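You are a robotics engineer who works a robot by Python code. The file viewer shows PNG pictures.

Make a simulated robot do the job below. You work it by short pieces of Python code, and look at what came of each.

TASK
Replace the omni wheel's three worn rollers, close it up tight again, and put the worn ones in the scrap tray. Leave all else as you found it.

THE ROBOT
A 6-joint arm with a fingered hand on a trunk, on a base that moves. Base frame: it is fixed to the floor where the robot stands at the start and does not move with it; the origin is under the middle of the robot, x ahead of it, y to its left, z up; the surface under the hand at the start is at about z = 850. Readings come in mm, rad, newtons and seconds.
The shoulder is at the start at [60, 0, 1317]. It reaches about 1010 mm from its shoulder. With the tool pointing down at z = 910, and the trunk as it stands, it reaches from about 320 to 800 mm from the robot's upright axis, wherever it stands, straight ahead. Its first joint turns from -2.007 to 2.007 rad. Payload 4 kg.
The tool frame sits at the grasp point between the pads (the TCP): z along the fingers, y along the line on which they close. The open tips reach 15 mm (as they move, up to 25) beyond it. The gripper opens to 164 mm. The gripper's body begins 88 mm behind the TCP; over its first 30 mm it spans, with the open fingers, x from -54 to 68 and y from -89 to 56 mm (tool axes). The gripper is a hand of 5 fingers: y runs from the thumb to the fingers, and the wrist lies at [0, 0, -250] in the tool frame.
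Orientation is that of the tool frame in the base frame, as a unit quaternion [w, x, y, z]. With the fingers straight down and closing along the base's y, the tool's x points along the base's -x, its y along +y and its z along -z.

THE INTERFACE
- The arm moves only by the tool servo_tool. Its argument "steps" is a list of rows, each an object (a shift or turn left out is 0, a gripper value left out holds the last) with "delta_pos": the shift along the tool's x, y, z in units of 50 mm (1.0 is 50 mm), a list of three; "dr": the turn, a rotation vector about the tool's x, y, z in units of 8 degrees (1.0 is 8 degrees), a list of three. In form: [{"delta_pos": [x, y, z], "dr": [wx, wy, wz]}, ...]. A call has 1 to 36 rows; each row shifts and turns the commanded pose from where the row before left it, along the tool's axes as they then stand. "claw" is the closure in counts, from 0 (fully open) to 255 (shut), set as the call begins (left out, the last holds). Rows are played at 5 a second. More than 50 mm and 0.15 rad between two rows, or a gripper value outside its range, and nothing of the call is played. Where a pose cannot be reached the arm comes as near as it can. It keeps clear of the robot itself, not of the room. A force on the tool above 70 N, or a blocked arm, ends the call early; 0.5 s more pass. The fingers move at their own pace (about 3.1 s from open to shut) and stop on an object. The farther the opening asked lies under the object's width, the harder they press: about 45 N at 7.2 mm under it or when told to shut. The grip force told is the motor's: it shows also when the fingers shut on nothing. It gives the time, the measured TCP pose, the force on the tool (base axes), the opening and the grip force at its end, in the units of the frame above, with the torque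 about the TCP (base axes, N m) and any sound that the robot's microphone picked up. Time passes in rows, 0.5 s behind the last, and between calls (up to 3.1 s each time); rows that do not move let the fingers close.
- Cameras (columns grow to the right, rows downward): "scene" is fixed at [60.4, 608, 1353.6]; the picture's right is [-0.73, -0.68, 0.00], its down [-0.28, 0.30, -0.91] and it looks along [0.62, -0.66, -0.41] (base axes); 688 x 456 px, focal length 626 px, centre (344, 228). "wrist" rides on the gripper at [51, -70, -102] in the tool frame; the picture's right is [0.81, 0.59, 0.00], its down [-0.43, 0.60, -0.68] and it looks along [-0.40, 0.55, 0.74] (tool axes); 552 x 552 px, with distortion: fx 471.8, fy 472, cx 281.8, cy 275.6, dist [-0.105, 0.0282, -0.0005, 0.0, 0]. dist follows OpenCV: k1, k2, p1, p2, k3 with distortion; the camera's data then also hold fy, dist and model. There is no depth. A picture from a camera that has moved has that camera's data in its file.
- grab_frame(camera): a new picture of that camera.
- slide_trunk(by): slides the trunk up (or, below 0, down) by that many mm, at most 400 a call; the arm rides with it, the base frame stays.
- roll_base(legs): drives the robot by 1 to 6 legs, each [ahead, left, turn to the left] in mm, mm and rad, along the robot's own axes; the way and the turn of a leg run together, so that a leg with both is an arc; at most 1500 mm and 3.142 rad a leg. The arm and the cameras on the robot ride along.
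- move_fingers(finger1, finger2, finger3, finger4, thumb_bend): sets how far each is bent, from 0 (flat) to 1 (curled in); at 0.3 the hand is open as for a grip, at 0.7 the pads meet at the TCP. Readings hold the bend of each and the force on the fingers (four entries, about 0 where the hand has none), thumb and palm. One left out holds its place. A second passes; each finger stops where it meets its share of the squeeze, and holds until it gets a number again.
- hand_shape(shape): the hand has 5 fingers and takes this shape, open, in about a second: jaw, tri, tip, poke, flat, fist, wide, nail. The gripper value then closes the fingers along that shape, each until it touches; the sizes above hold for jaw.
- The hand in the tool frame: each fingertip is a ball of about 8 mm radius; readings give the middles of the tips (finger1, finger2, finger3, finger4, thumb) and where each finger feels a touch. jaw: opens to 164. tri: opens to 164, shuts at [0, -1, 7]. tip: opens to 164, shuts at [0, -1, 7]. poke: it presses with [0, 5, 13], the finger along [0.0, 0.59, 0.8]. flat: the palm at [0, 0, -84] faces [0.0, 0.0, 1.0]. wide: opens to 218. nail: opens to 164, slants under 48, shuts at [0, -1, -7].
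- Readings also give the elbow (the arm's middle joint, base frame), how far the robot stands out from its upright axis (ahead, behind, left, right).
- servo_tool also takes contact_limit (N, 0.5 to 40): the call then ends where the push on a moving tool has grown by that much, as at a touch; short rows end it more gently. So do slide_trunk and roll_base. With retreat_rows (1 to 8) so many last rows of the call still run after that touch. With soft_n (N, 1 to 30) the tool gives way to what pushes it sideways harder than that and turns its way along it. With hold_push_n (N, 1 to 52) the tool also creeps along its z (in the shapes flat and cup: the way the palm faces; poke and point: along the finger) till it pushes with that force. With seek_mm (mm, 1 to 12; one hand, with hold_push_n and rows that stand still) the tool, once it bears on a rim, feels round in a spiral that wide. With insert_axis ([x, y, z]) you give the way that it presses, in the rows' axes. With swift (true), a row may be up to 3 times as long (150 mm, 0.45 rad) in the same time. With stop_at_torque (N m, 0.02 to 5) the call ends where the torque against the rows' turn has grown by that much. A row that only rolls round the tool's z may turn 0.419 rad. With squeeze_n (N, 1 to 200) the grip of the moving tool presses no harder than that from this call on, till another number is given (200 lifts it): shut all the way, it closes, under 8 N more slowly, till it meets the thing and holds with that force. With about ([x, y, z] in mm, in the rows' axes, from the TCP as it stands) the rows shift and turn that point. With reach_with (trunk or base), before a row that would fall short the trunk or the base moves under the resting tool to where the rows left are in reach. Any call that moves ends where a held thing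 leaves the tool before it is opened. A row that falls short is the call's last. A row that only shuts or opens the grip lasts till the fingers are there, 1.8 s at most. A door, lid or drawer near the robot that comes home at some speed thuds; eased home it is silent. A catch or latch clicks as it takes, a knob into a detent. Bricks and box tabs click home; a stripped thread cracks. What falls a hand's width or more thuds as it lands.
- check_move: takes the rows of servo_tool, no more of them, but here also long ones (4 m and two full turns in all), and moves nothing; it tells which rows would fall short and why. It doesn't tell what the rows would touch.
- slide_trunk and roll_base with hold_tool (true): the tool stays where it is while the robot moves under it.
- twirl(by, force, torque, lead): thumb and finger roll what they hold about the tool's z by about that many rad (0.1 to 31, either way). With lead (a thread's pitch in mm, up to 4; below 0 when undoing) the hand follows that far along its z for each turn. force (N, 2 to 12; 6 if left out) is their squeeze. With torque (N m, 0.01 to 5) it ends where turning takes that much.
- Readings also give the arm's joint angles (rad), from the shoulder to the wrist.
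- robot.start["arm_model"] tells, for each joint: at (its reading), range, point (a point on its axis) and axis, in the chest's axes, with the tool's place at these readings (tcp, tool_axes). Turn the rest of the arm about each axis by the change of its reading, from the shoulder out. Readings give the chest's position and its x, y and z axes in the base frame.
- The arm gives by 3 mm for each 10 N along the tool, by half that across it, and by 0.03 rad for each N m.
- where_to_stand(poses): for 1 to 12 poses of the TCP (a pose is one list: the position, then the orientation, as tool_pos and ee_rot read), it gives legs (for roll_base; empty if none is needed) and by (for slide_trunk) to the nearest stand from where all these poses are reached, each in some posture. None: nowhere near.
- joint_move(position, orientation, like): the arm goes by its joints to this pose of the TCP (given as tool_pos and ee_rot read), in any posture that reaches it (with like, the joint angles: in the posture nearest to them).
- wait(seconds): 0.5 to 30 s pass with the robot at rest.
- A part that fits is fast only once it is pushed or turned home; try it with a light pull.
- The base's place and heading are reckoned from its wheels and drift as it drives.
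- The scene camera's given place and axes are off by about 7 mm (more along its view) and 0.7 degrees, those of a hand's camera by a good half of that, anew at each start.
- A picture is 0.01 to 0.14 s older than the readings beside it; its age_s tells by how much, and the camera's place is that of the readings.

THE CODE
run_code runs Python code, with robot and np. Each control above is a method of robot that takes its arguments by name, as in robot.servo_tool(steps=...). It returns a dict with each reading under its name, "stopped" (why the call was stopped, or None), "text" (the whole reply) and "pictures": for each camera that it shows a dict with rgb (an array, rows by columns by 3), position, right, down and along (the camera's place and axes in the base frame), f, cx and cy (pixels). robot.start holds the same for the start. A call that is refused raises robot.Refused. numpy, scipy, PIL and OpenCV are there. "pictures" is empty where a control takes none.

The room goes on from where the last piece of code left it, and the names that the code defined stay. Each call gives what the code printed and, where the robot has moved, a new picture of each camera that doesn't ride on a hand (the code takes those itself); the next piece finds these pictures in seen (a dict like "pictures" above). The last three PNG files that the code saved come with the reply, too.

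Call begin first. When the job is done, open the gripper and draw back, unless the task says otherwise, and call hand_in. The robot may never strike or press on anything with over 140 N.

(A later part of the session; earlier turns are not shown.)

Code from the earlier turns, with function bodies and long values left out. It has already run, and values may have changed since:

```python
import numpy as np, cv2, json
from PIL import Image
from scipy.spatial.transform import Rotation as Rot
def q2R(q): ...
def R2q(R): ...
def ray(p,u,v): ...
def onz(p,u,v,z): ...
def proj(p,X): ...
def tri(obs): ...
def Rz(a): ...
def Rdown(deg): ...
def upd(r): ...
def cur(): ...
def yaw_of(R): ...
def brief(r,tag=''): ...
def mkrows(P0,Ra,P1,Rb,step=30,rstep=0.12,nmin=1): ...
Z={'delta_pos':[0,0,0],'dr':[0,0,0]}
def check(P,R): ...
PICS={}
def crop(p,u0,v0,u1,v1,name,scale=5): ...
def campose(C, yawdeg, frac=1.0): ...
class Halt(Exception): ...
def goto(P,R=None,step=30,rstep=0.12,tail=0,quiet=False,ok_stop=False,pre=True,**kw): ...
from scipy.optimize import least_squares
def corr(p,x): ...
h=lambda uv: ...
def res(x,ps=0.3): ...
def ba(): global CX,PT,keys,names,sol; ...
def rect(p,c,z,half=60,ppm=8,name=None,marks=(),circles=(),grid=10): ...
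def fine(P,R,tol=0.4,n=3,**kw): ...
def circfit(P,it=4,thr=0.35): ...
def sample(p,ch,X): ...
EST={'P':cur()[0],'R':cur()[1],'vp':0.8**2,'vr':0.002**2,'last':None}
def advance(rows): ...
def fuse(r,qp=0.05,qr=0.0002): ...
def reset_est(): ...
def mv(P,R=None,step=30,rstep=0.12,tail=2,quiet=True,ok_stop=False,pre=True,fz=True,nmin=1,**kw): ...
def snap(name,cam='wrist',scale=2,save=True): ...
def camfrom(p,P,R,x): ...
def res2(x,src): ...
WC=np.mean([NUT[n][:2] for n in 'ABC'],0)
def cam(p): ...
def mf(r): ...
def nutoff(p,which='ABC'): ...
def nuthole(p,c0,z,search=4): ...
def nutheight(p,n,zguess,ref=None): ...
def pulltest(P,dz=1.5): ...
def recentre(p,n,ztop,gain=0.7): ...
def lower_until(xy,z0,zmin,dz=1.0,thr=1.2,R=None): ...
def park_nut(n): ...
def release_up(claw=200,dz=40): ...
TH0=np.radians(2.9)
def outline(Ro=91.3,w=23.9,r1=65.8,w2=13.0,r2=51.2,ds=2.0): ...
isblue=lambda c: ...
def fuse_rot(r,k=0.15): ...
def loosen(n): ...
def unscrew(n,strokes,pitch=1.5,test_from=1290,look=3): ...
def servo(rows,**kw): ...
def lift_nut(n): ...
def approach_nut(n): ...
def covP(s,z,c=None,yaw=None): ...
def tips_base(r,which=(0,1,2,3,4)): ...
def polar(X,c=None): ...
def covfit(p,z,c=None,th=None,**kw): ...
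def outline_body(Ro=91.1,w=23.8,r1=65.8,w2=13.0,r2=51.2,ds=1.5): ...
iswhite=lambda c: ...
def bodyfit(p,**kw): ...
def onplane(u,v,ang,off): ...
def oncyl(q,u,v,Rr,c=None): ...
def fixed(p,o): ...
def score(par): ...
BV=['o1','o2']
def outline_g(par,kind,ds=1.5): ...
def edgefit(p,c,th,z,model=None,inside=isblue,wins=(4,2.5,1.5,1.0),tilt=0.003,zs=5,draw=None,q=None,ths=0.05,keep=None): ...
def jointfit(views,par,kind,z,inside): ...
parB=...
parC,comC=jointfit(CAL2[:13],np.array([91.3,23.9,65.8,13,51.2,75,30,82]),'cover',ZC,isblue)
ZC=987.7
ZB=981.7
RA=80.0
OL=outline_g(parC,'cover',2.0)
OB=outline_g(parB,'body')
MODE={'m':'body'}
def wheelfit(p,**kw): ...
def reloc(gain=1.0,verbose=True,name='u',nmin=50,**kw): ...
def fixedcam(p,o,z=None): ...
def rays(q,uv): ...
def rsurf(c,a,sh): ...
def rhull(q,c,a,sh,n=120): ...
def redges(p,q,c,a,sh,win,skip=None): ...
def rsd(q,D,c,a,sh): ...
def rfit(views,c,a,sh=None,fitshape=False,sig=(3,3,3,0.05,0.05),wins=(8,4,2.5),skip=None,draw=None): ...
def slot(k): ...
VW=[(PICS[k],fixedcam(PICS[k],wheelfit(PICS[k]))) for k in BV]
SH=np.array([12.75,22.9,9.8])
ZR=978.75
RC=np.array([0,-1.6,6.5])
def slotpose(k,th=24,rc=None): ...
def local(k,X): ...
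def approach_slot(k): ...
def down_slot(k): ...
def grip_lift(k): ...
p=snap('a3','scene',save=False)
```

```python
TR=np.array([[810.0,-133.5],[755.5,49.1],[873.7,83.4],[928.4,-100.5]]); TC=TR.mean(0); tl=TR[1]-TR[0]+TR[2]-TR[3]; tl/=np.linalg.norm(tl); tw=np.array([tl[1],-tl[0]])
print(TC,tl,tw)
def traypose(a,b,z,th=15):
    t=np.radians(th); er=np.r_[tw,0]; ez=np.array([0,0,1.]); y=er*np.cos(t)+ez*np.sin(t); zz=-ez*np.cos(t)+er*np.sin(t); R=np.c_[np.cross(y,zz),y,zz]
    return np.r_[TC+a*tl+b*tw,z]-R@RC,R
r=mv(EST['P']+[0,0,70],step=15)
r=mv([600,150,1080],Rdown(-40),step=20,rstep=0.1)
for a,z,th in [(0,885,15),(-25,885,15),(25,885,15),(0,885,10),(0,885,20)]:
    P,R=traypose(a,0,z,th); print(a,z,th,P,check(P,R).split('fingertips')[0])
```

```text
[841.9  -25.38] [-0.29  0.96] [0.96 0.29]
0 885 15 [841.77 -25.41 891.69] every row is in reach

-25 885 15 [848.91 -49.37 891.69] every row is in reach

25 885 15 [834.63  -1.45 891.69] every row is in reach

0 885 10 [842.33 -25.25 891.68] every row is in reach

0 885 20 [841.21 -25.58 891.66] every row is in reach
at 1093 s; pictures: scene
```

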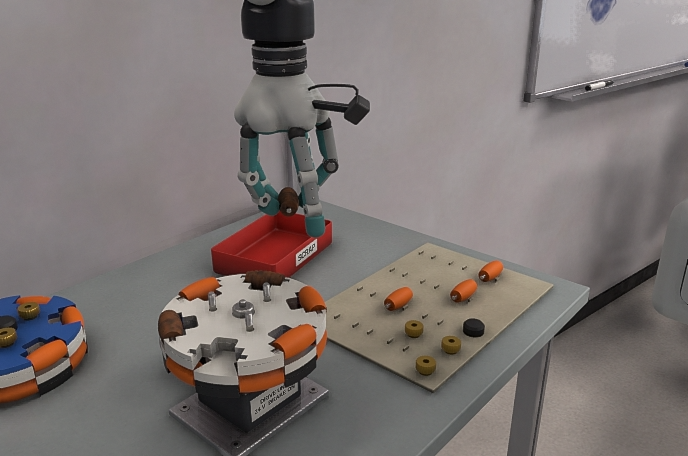

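```python
P,R=traypose(0,0,1000,12); r=mv(P,R,step=20,rstep=0.1)
P,R=traypose(0,0,928,12); r=mv(P,R,step=12,tail=3); brief(r); print(r['joint angles'],r['trunk travel left (down, up)'])
p=snap('a2'); q=cam(p); print(proj(q,np.c_[TR,np.full(4,896)])*2)
r=upd(robot.move_fingers(finger1=0.48,finger4=0.48)); brief(r); print(r['bend'],r['fingertips'],r['finger forces'])
snap('a1'); p=snap('a3','scene',save=False); crop(p,190,130,390,300,'a3',5);
```

```text
t 1099.3 pos [841.0, -26.3, 932.2] yaw -73.6 F [-0.6, -0.7, -1.3] M [-0.02, 0.03, -0.03] w 25.1 g 10.4 stop None
    ['mean force: [0.16, 0.17, -0.53]', 'touch: [-, [11.1, 9.6, 6.9], [-11.1, 10.0, 5.3], -, [0.7, -15.0, 5.9]]', "joints allow a turn about the tool's z of: [3.316, -2.618]"]
[0.058, 1.408, 0.0, 0.649, 0.094, 0.888, -0.398] [-845.0, 145.0]
[[ -97.79  436.87]
 [ 974.88 -551.27]
 [1160.27  287.98]
 [ 385.78  688.82]]
 t 1100.2 pos [841.1, -26.4, 932.2] yaw -73.6 F [0.3, 0.2, -1.0] M [0.0, 0.02, 0.0] w 62.5 g 10.5 stop None
    ['mean force: [0.09, 0.08, -0.15]', 'touch: [-, [11.6, 9.8, 6.7], [-10.9, 10.1, 6.1], -, [0.2, -14.4, 6.5]]']
[0.34, 0.64, 0.64, 0.34, 0.63] [[77.1, -24.8, 9.1], [11.4, 16.2, 7.2], [-11.9, 16.1, 5.7], [-76.5, -24.7, 9.0], [-0.2, -20.1, 6.0]] [0.1, 5.0, 5.2, 0.0, 10.1, 0.1]
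at 1100 s; pictures: scene, a2.png, a1.png, a3.png
```

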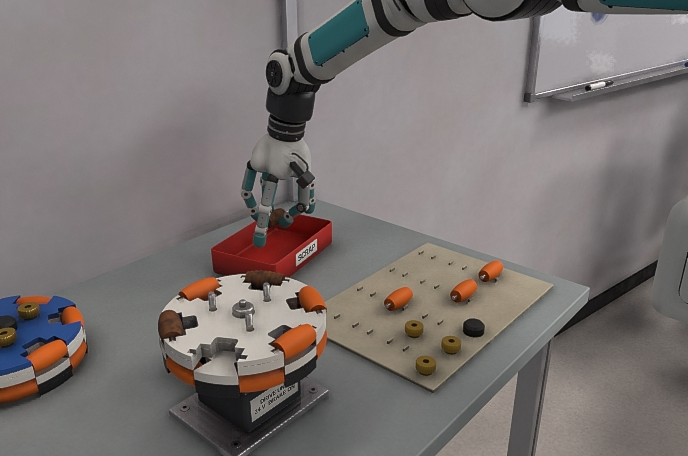

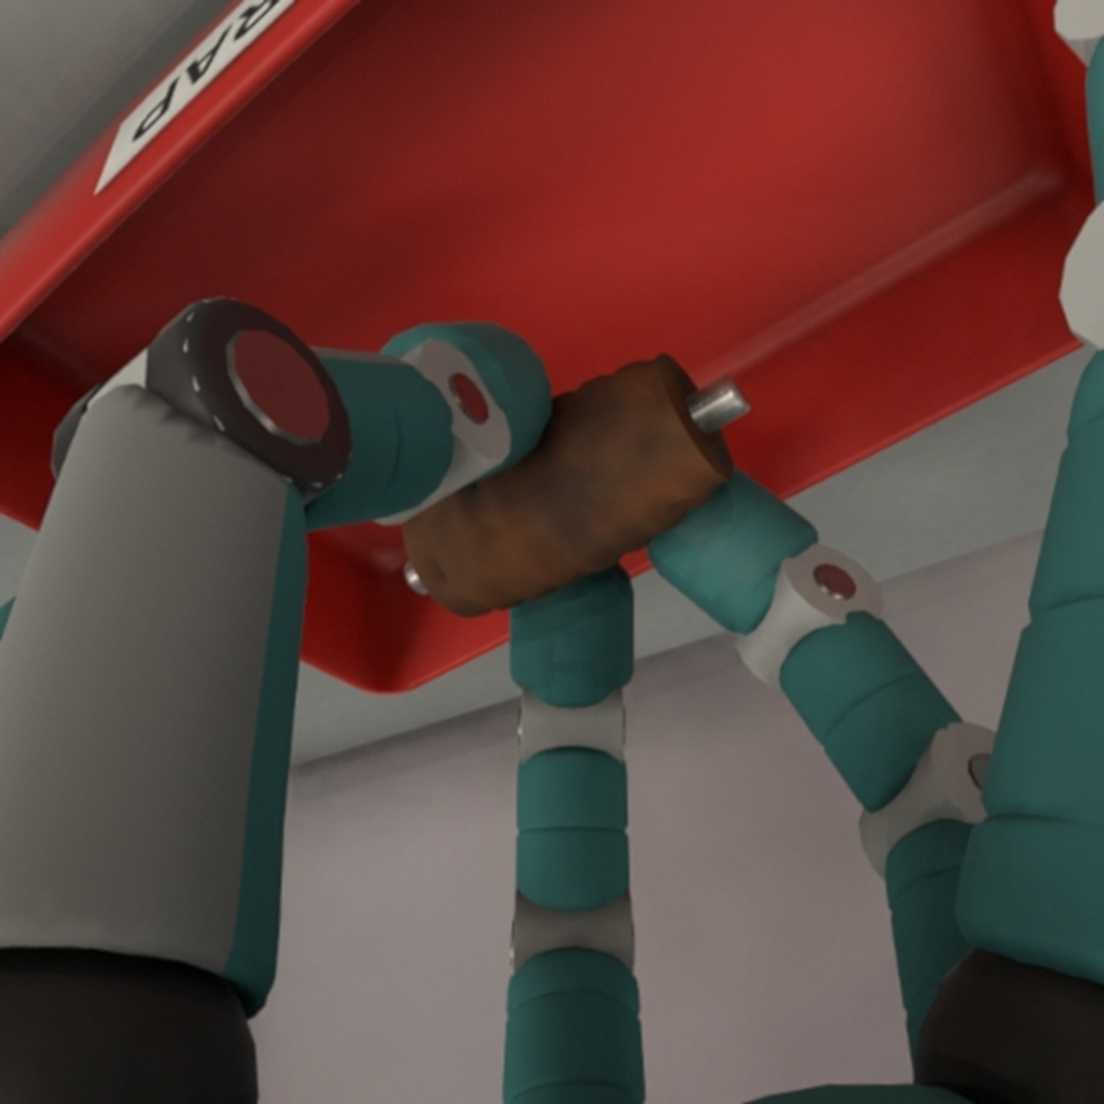

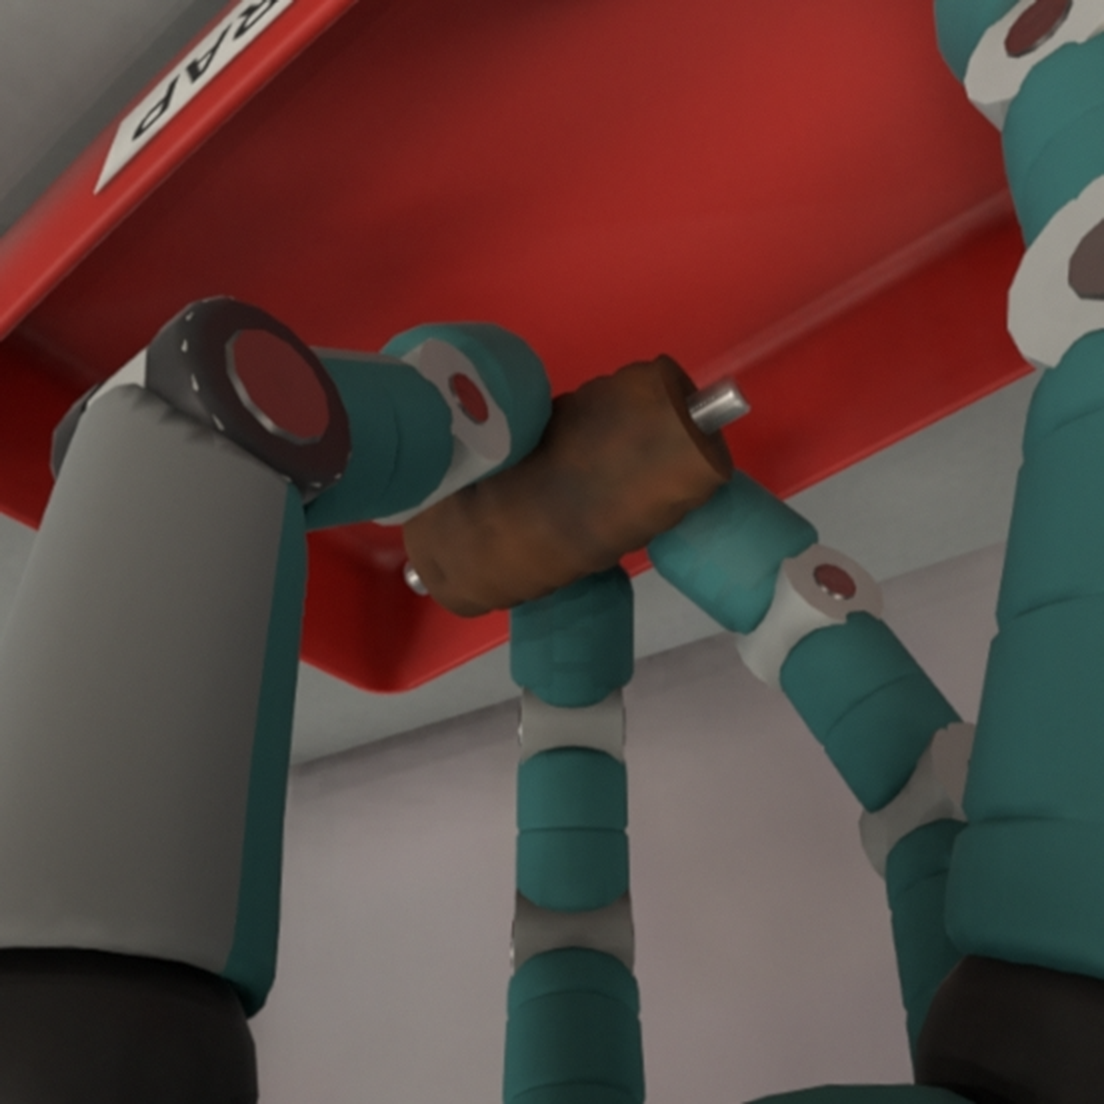

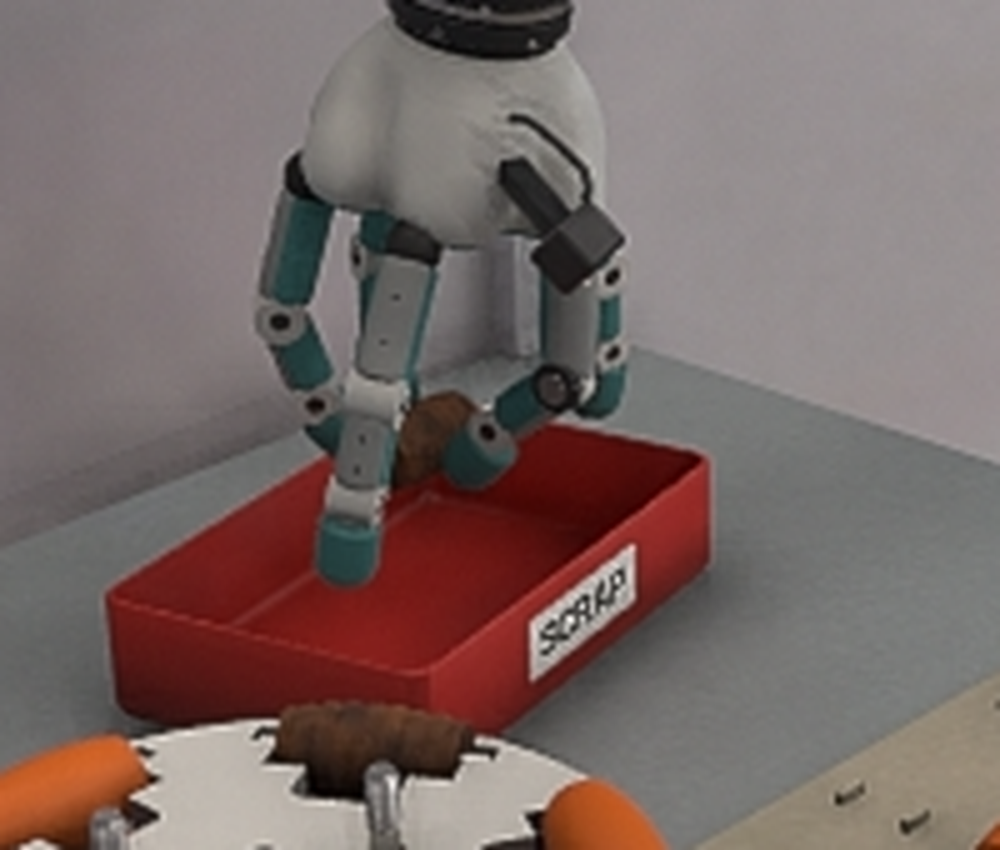

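```python
def tuck():
    for i in range(5):
        r=upd(robot.move_fingers(finger1=0.48,finger4=0.48))
        if min(r['bend'][0],r['bend'][3])>0.46: break
    print(r['bend'],r['fingertips'],r['finger forces']); return r
def tray_down(a,b,zend,th=12):
    P,R=traypose(a,b,928,th); r=mv(P,R,step=10,tail=2)
    for z in [k for k in (905,895,888,882,877,873) if k>zend]+[zend]:
        P,R=traypose(a,b,z,th); r=mv(P,R,step=4,tail=3); print(z,r['tool_pos'],mf(r),r['finger forces'])
        if np.linalg.norm(mf(r))>1.8:
            P,R=traypose(a,b,z+4,th); r=mv(P,R,step=4,tail=3); break
def tray_open():
    for i in range(2): r=upd(robot.move_fingers(finger2=0.605,finger3=0.605,thumb_bend=0.605))
    brief(r); print(r['bend'],r['finger forces'])
tuck(); tray_down(-22,6,879)
snap('a1'); p=snap('a3','scene',save=False); crop(p,190,130,390,300,'a3',5);
```

```text
[0.36, 0.64, 0.64, 0.48, 0.63] [[73.2, -23.7, 11.3], [11.4, 16.2, 7.2], [-11.6, 15.7, 6.2], [-50.2, -15.6, 7.3], [-0.2, -20.1, 6.0]] [0.0, 5.3, 5.5, 0.0, 10.7, 0.1]
905 [854.4, -45.1, 911.6] [ 0.09  0.15 -0.13] [0.0, 5.2, 5.5, 0.1, 10.7, 0.0]
895 [852.7, -44.2, 902.3] [-0.23 -0.09 -0.3 ] [0.1, 5.2, 5.4, 0.0, 10.6, 0.0]
888 [851.9, -46.1, 895.0] [ 0.05  0.29 -0.58] [0.0, 5.2, 5.3, 0.1, 10.7, 0.0]
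mv STOP t 1112.2 pos [851.4, -45.0, 890.7] yaw -73.6 F [-0.2, 0.0, -0.8] M [-0.04, 0.02, 0.03] w 57.7 g 10.4 stop None
    ['touch: [-, [11.0, 10.3, 6.3], [-9.4, 9.7, 5.7], -, [-0.4, -13.7, 6.0]]', 'out of reach, approached as far as the arm can: row 2 (row 2: the arm is stretched; short by 5.0 mm and 0.0 rad)', "joints allow a turn about the tool's z of: [3.316, -2.618]"]
Traceback (most recent call last):
  File "code55", line 16, in <module>
    tuck(); tray_down(-22,6,879)
            ~~~~~~~~~^^^^^^^^^^^
  File "code55", line 10, in tray_down
    P,R=traypose(a,b,z,th); r=mv(P,R,step=4,tail=3); print(z,r['tool_pos'],mf(r),r['finger forces'])
                              ~~^^^^^^^^^^^^^^^^^^^
  File "code17", line 30, in mv
    raise Halt(r['text'])
Halt: time: 1112.2
tool_pos: [851.4, -45.0, 890.7]
ee_rot: [0.062, 0.596, 0.796, 0.083]
contact_force: [-0.2, 0.0, -0.8]
moment: [-0.04, 0.02, 0.03]
gripper_width: 57.7
grip_force: 10.4
shape: fingers
bend: [0.36, 0.64, 0.64, 0.48, 0.63]
finger forces: [0.0, 5.3, 5.4, 0.0, 10.6, 0.0]
fingertips: [[73.2, -23.7, 11.3], [11.4, 16.2, 7.2], [-11.6, 15.7, 6.2], [-50.2, -15.6, 7.3], [-0.2, -20.1, 6.0]]
touch: [-, [11.0, 10.3, 6.3], [-9.4, 9.7, 5.7], -, [-0.4, -13.7, 6.0]]
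joint angles: [0.082, 1.689, 0.0, 0.204, 0.089, 1.054, -0.407]
elbow: [405.3, -27.0, 1228.7]
out of reach, approached as far as the arm can: row 2 (row 2: the arm is stretched; short by 5.0 mm and 0.0 rad)
joints allow a turn about the tool's z of: [3.316, -2.618]
trunk travel left (down, up): [-841.0, 149.0]
robot x, y, heading: [1.8, 1.5, 0.001]
stands out: [906.0, 308.0, 308.0, 308.0]
chest position: [3.0, 0.2, 1311.2]
chest axes: [[1.0, 0.0, -0.0027], [0.0, 1.0, -0.0006], [0.0027, 0.0006, 1.0]]
at 1112 s; pictures: scene
```

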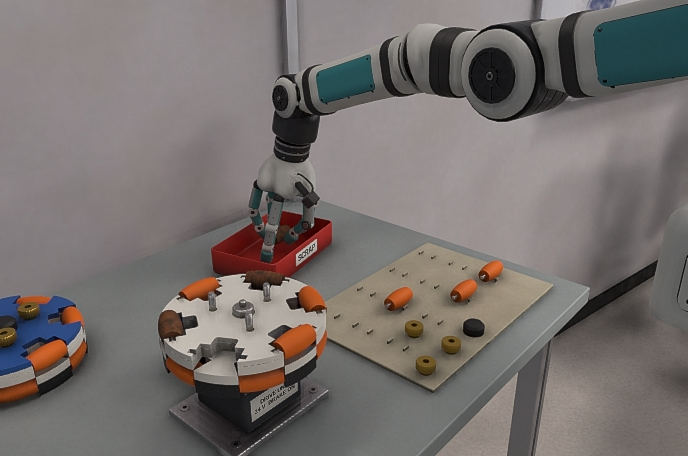

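```python
r=upd(robot.slide_trunk(by=-8,contact_limit=2)); brief(r); print(r['finger forces']); reset_est()
snap('a2')
tray_open()
r=upd(robot.wait(seconds=1))
P=EST['P'].copy(); r=mv(P+[0,0,25],step=5,tail=1); r=mv(P+[-10,0,70],step=10,tail=3); brief(r)
snap('a1'); p=snap('a3','scene',save=False); crop(p,190,130,390,300,'a3',5);
```

```text
t 1113.3 pos [851.7, -45.0, 884.7] yaw -73.6 F [0.2, -0.8, -0.5] M [-0.02, 0.02, 0.01] w 57.7 g 10.6 stop None
    ['touch: [-, [11.9, 10.2, 7.0], [-10.2, 9.3, 6.4], -, [-0.1, -14.0, 6.1]]']
[0.1, 5.2, 5.4, 0.0, 10.7, 0.0]
 t 1115.5 pos [851.5, -45.0, 884.5] yaw -73.6 F [0.1, 0.0, 0.1] M [-0.02, 0.01, 0.0] w 57.7 g 0.0 stop None
    ['mean force: [0.15, 0.02, 0.43]']
[0.36, 0.6, 0.6, 0.48, 0.6] [0.0, 0.0, 0.1, 0.0, 0.0, 0.1]
 t 1120.3 pos [841.9, -45.9, 954.0] yaw -73.6 F [0.4, 0.1, 0.1] M [0.02, 0.01, -0.02] w 57.7 g 0.1 stop None
    ['mean force: [0.08, 0.16, 0.04]', "joints allow a turn about the tool's z of: [3.316, -2.443]"]
at 1120 s; pictures: scene, a2.png, a1.png, a3.png
```

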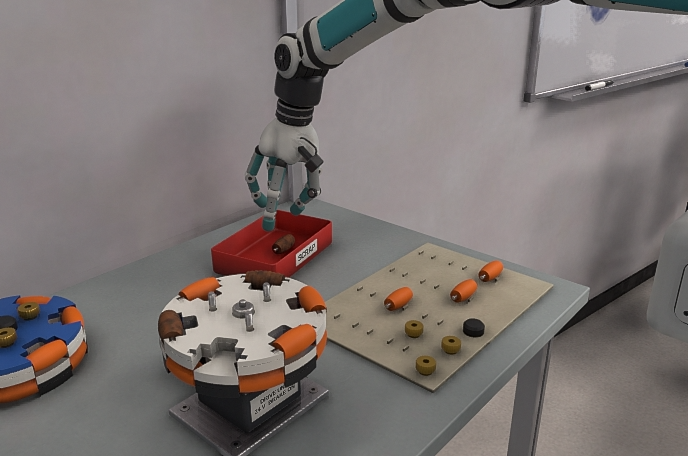

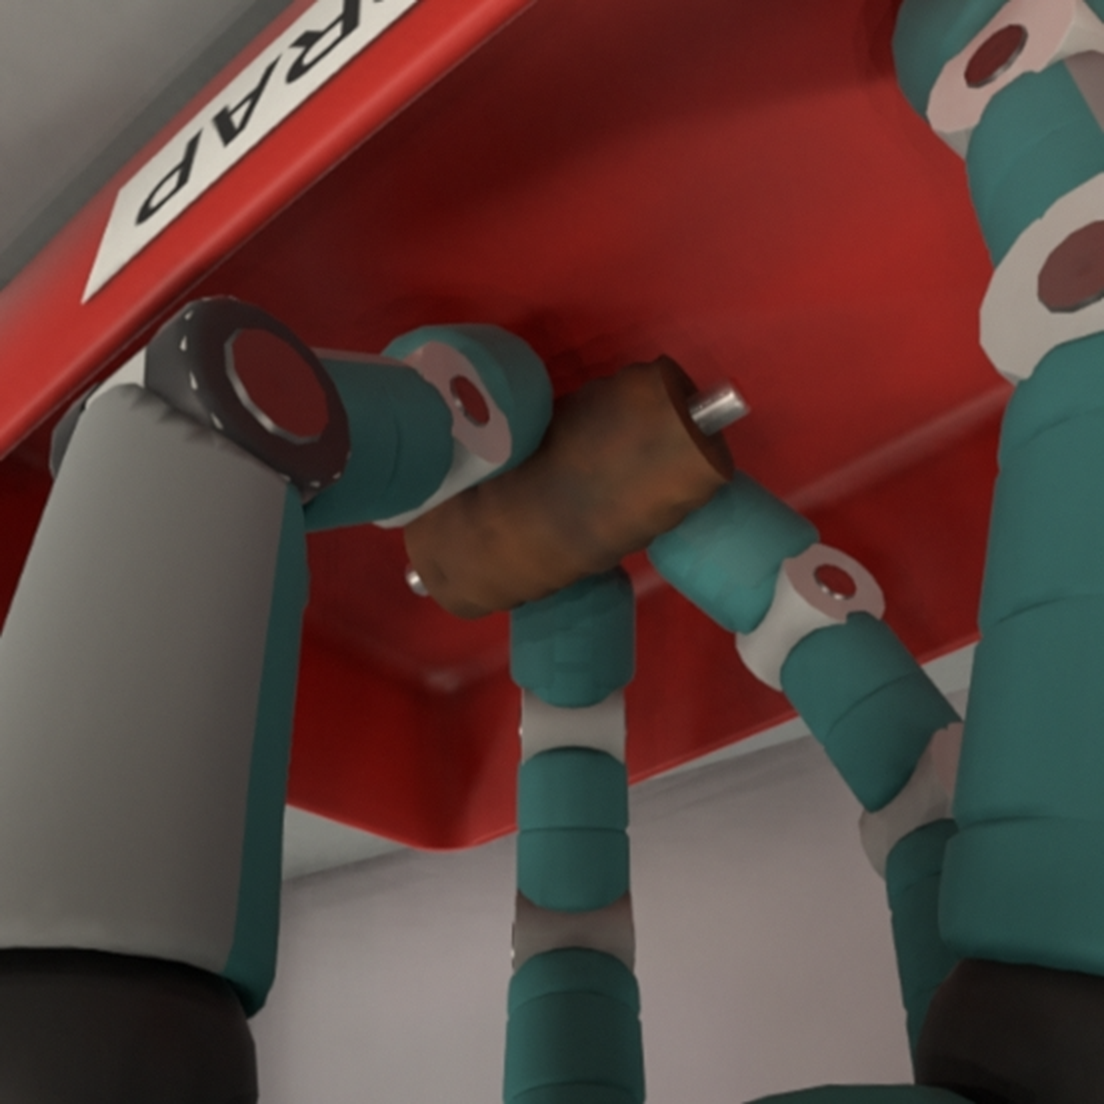

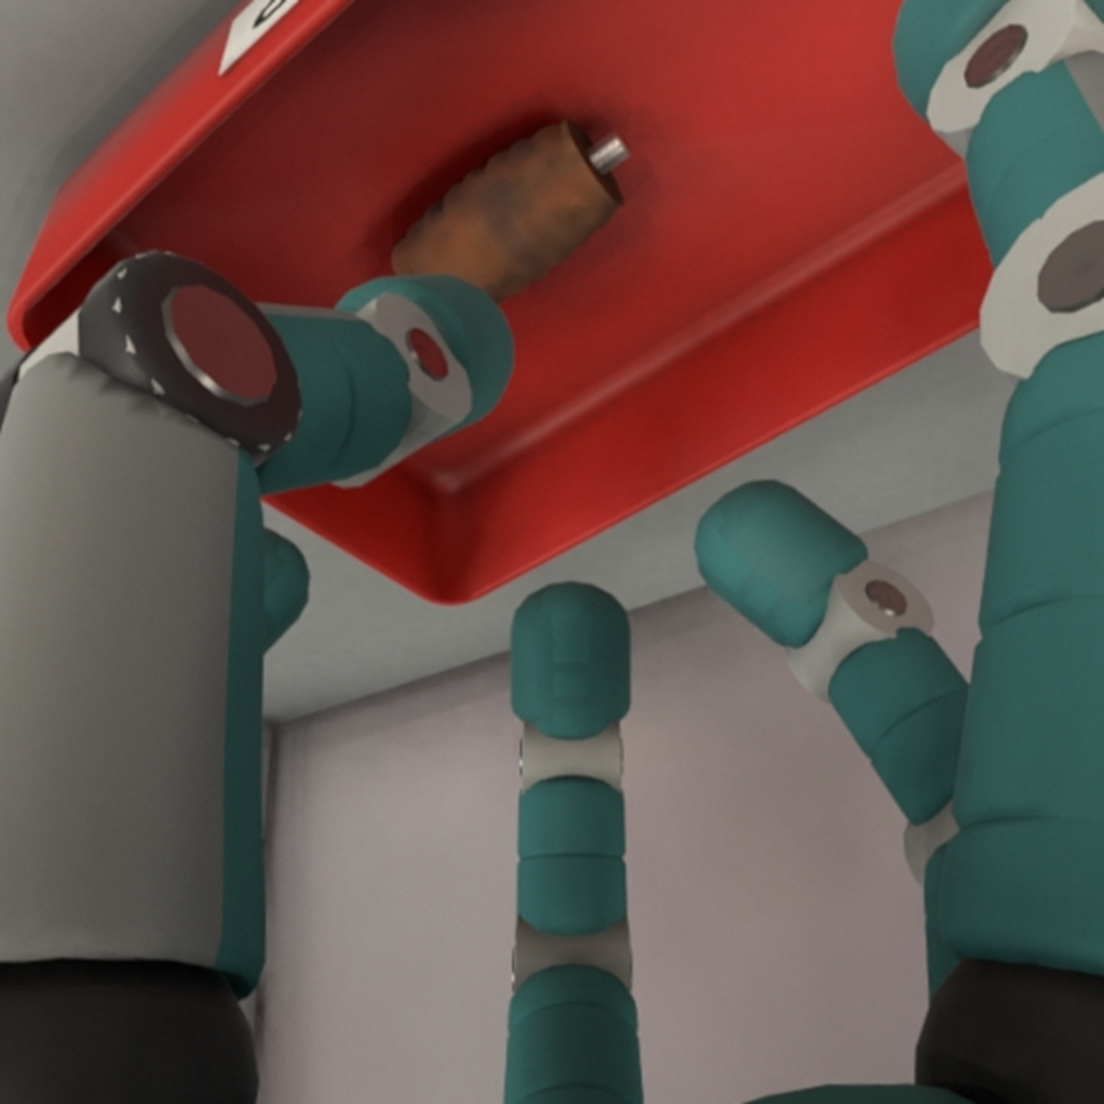

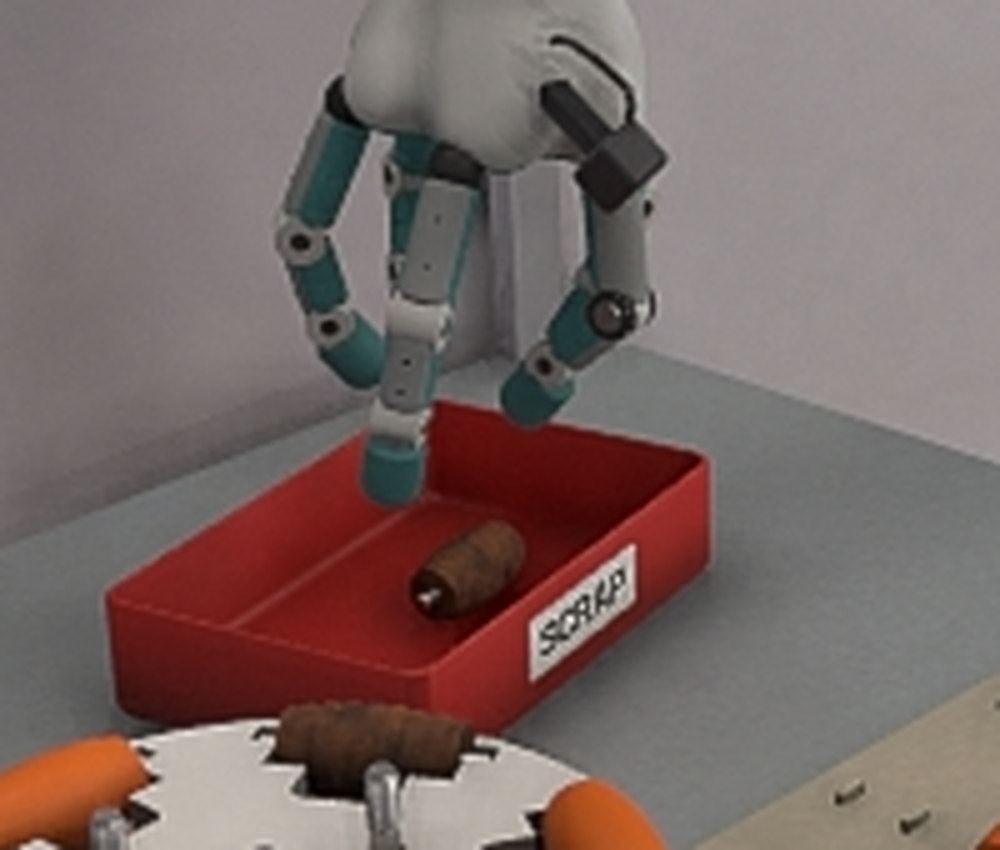

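```python
X=onz(cam(PICS['a1']),505/2,215/2,866); print(X,(X[:2]-TC)@tl,(X[:2]-TC)@tw)
r=mv([760,0,1060],Rdown(-80),step=20)
r=upd(robot.hand_shape(shape='tip'))
r=mv([600,200,1090],Rdown(-100),step=25,claw=196,tail=3); reloc(); print(r['shape'],r['trunk travel left (down, up)'])
for k in (5,1):
    for th in (20,22):
        P,R=slotpose(k,th); print(k,th,check(P,R).split('fingertips')[0],check(P-R[:,2]*70,R).split('fingertips')[0])
```

```text
[844.89 -49.42 866.  ] -23.89714400034666 -3.9961562825724286
reloc [ 1.16  1.69 -0.63] yaw -0.01 [-0.   -0.02] 179 0.08
tip [-833.0, 157.0]
5 20 every row is in reach
 every row is in reach

5 22 every row is in reach
 every row is in reach

1 20 every row is in reach
 would fall short: row 4 (row 4: joint 5 at its end (1 is at the shoulder); short by 8.0 mm and 0.052 rad; the last pose is in reach with the trunk moved by 50.0 mm; with reach_with the robot looks for a place from which the rows are in reach)

1 22 every row is in reach
 would fall short: row 4 (row 4: joint 5 at its end (1 is at the shoulder); short by 21.0 mm and 0.157 rad; no clear posture reaches the last pose from here; it does with the base 100.0 mm ahead and 0.0 to the left; it does with the tool turned by [0.227, -0.122, 0.0] rad about the base axes; with reach_with the robot looks for a place from which the rows are in reach)
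at 1127 s; pictures: scene
```

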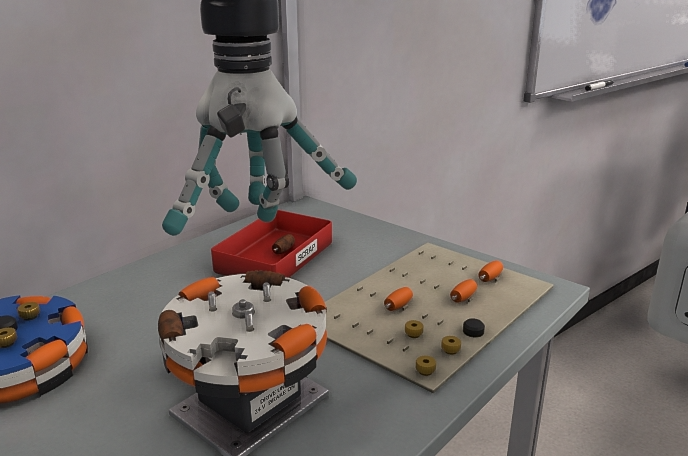

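```python
THK={5:21,1:19,2:21}
RC=np.array([0,-1.8,7.0])
_slotpose=slotpose
def slotpose(k,th=None,rc=None): return _slotpose(k,THK[k] if th is None else th,RC if rc is None else rc)
P,R=approach_slot(5); down_slot(5); grip_lift(5)
snap('a1'); p=snap('a3','scene',save=False); crop(p,150,190,350,380,'a3',5);
```

```text
reloc [ 0.03 -1.2  -0.93] yaw 0.06 [-0.01 -0.02] 156 0.08
reloc [0.33 0.28 0.69] yaw 0.04 [-0.03 -0.  ] 122 0.12
reloc [ 0.76 -0.28 -0.57] yaw 0.04 [-0.01  0.04] 119 0.14
[[  60.79  107.74 1022.62]
 [ 108.27   15.13  990.97]
 [ 108.35  -16.77  989.53]
 [  60.33 -109.56 1023.02]
 [  62.94   -0.45 1007.93]] [-0.162, 0.873, 0.0, 1.496, 0.412, 0.965, 0.888]
12 [ 0.46  0.16 -0.14] [0.0, 0.1, 0.1, 0.0, 0.0, 0.1]
reloc [-0.94 -0.07  0.3 ] yaw 0.05 [-0.02  0.03] 108 0.15
7 [ 0.08 -0.24  0.  ] [0.0, 0.0, 0.0, 0.0, 0.0, 0.0]
3 [ 0.12  0.28 -0.21] [0.1, 0.0, 0.0, 0.0, 0.0, 0.0]
reloc [ 0.35  0.67 -0.69] yaw 0.05 [0.   0.02] 99 0.22
0 [ 0.59 -1.02  0.39] [0.0, 0.1, 0.1, 0.0, 1.2, 0.0]
[[  54.23  108.3  1003.33]
 [ 101.75   15.7   971.7 ]
 [ 101.85  -16.2   970.27]
 [  53.87 -109.   1003.79]
 [  57.73    0.1   988.17]]
 t 1138.6 pos [606.8, 180.9, 982.5] yaw -147.0 F [0.6, 0.0, -0.4] M [0.06, -0.02, 0.0] w 27.1 g 9.9 stop None
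    ['mean force: [0.18, -0.19, -0.05]', 'touch: [-, [11.2, 9.9, 6.7], [-11.0, 11.2, 5.6], -, [-0.7, -13.7, 6.1]]', "joints allow a turn about the tool's z of: [2.094, -3.84]"]
[0.0, 4.4, 4.5, 0.1, 8.3, 0.0] [[94.2, -30.8, 3.0], [11.7, 15.8, 6.5], [-12.1, 16.1, 6.1], [-96.7, -30.6, 2.4], [0.2, -20.0, 5.7]]
1.5 [ 0.02 -0.1   0.15] [0.1, 4.7, 4.7, 0.0, 8.9, 0.0] 26.9
4 [ 0.08  0.03 -0.76] [0.1, 4.6, 4.8, 0.0, 9.0, 0.1] 26.9
8 [-0.27  0.13 -0.1 ] [0.1, 4.7, 4.8, 0.0, 8.9, 0.1] 26.9
14 [ 0.19  0.13 -0.37] [0.0, 5.1, 4.7, 0.1, 9.2, 0.0] 27.0
25 [-0.16 -0.19 -0.24] [0.0, 4.8, 4.8, 0.0, 9.4, 0.1] 25.6
at 1146 s; pictures: scene, a2.png, a1.png, a3.png
```

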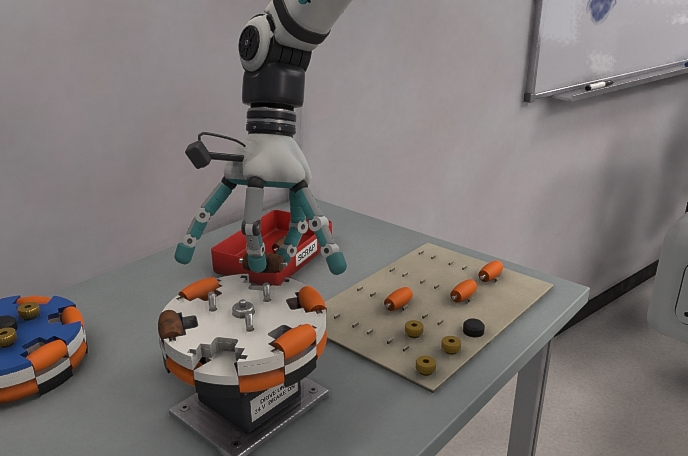

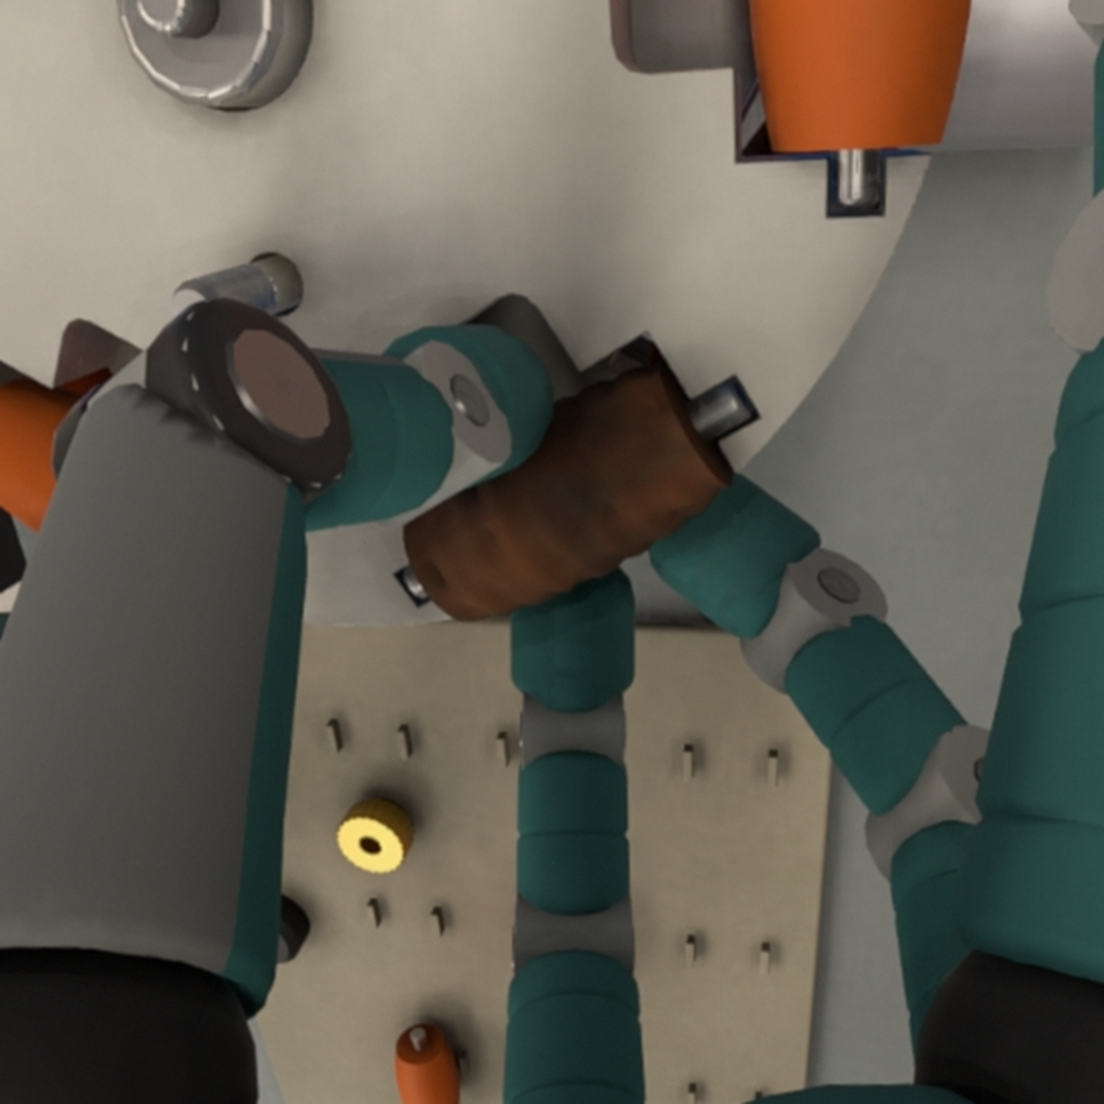

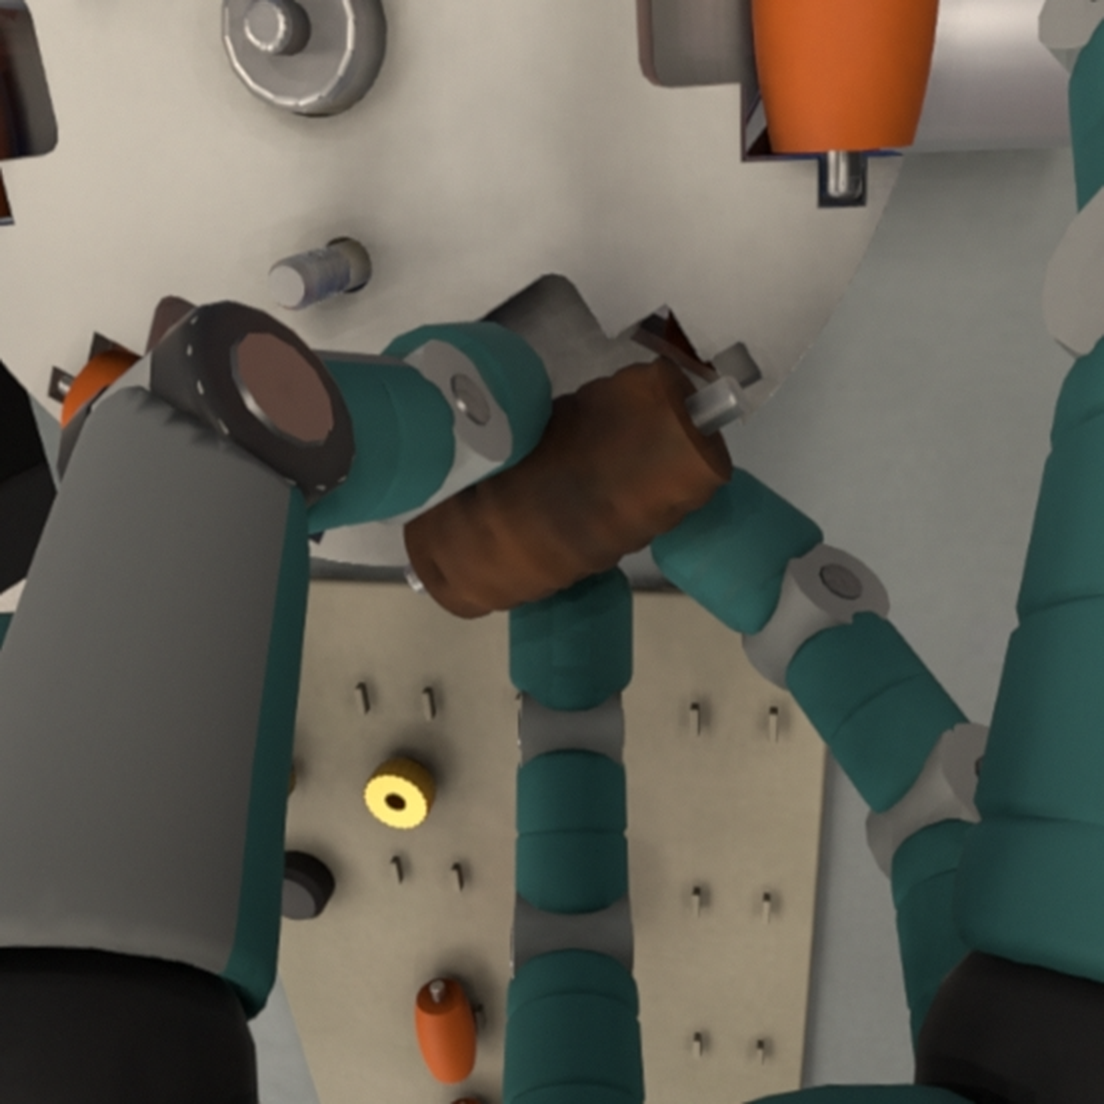

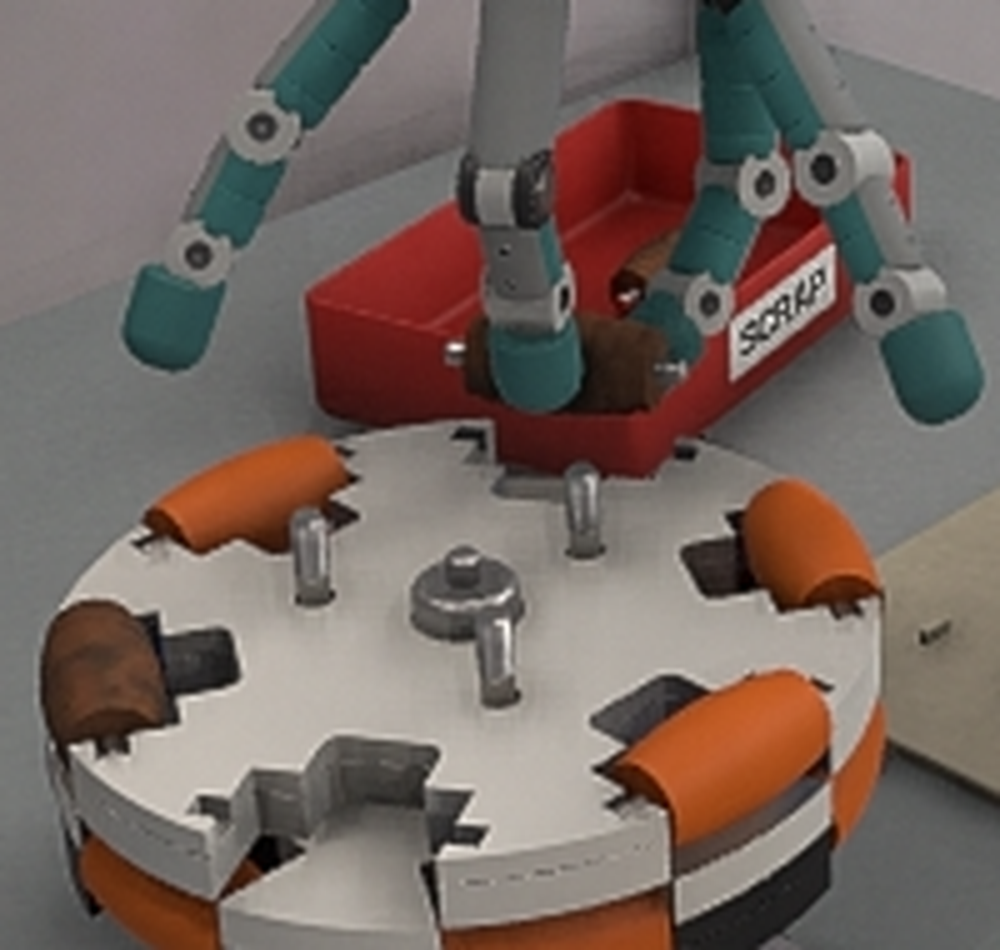

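```python
def splay():
    for i in range(6):
        r=upd(robot.move_fingers(finger1=0.0,finger4=0.0))
        if max(r['bend'][0],r['bend'][3])<0.03: break
    print(r['bend'],r['finger forces']); return r
r=mv(EST['P']+[0,0,60],step=15)
r=mv([680,100,1070],Rdown(-90),step=20,rstep=0.1)
P,R=traypose(36,-3,1000,12); r=mv(P,R,step=20,rstep=0.1)
P,R=traypose(36,-3,928,12); r=mv(P,R,step=12,tail=3); splay()
tray_down(36,-3,882)
snap('a1'); p=snap('a3','scene',save=False); crop(p,190,130,390,300,'a3',5);
```

```text
[0.03, 0.65, 0.64, 0.05, 0.64] [0.1, 5.3, 5.0, 0.0, 10.3, 0.1]
905 [830.8, 9.9, 911.4] [ 0.1  -0.01 -0.68] [0.0, 5.4, 5.0, 0.0, 10.2, 0.0]
895 [829.9, 10.0, 901.0] [ 0.14 -0.04 -0.37] [0.0, 5.3, 4.9, 0.0, 10.3, 0.1]
888 [830.4, 9.0, 895.8] [ 0.15  0.21 -0.22] [0.0, 5.3, 5.0, 0.0, 10.2, 0.0]
882 [830.7, 7.7, 889.5] [ 0.36  0.04 -0.39] [0.1, 5.5, 5.0, 0.1, 10.2, 0.1]
at 1166 s; pictures: scene, a1.png, a3.png
```

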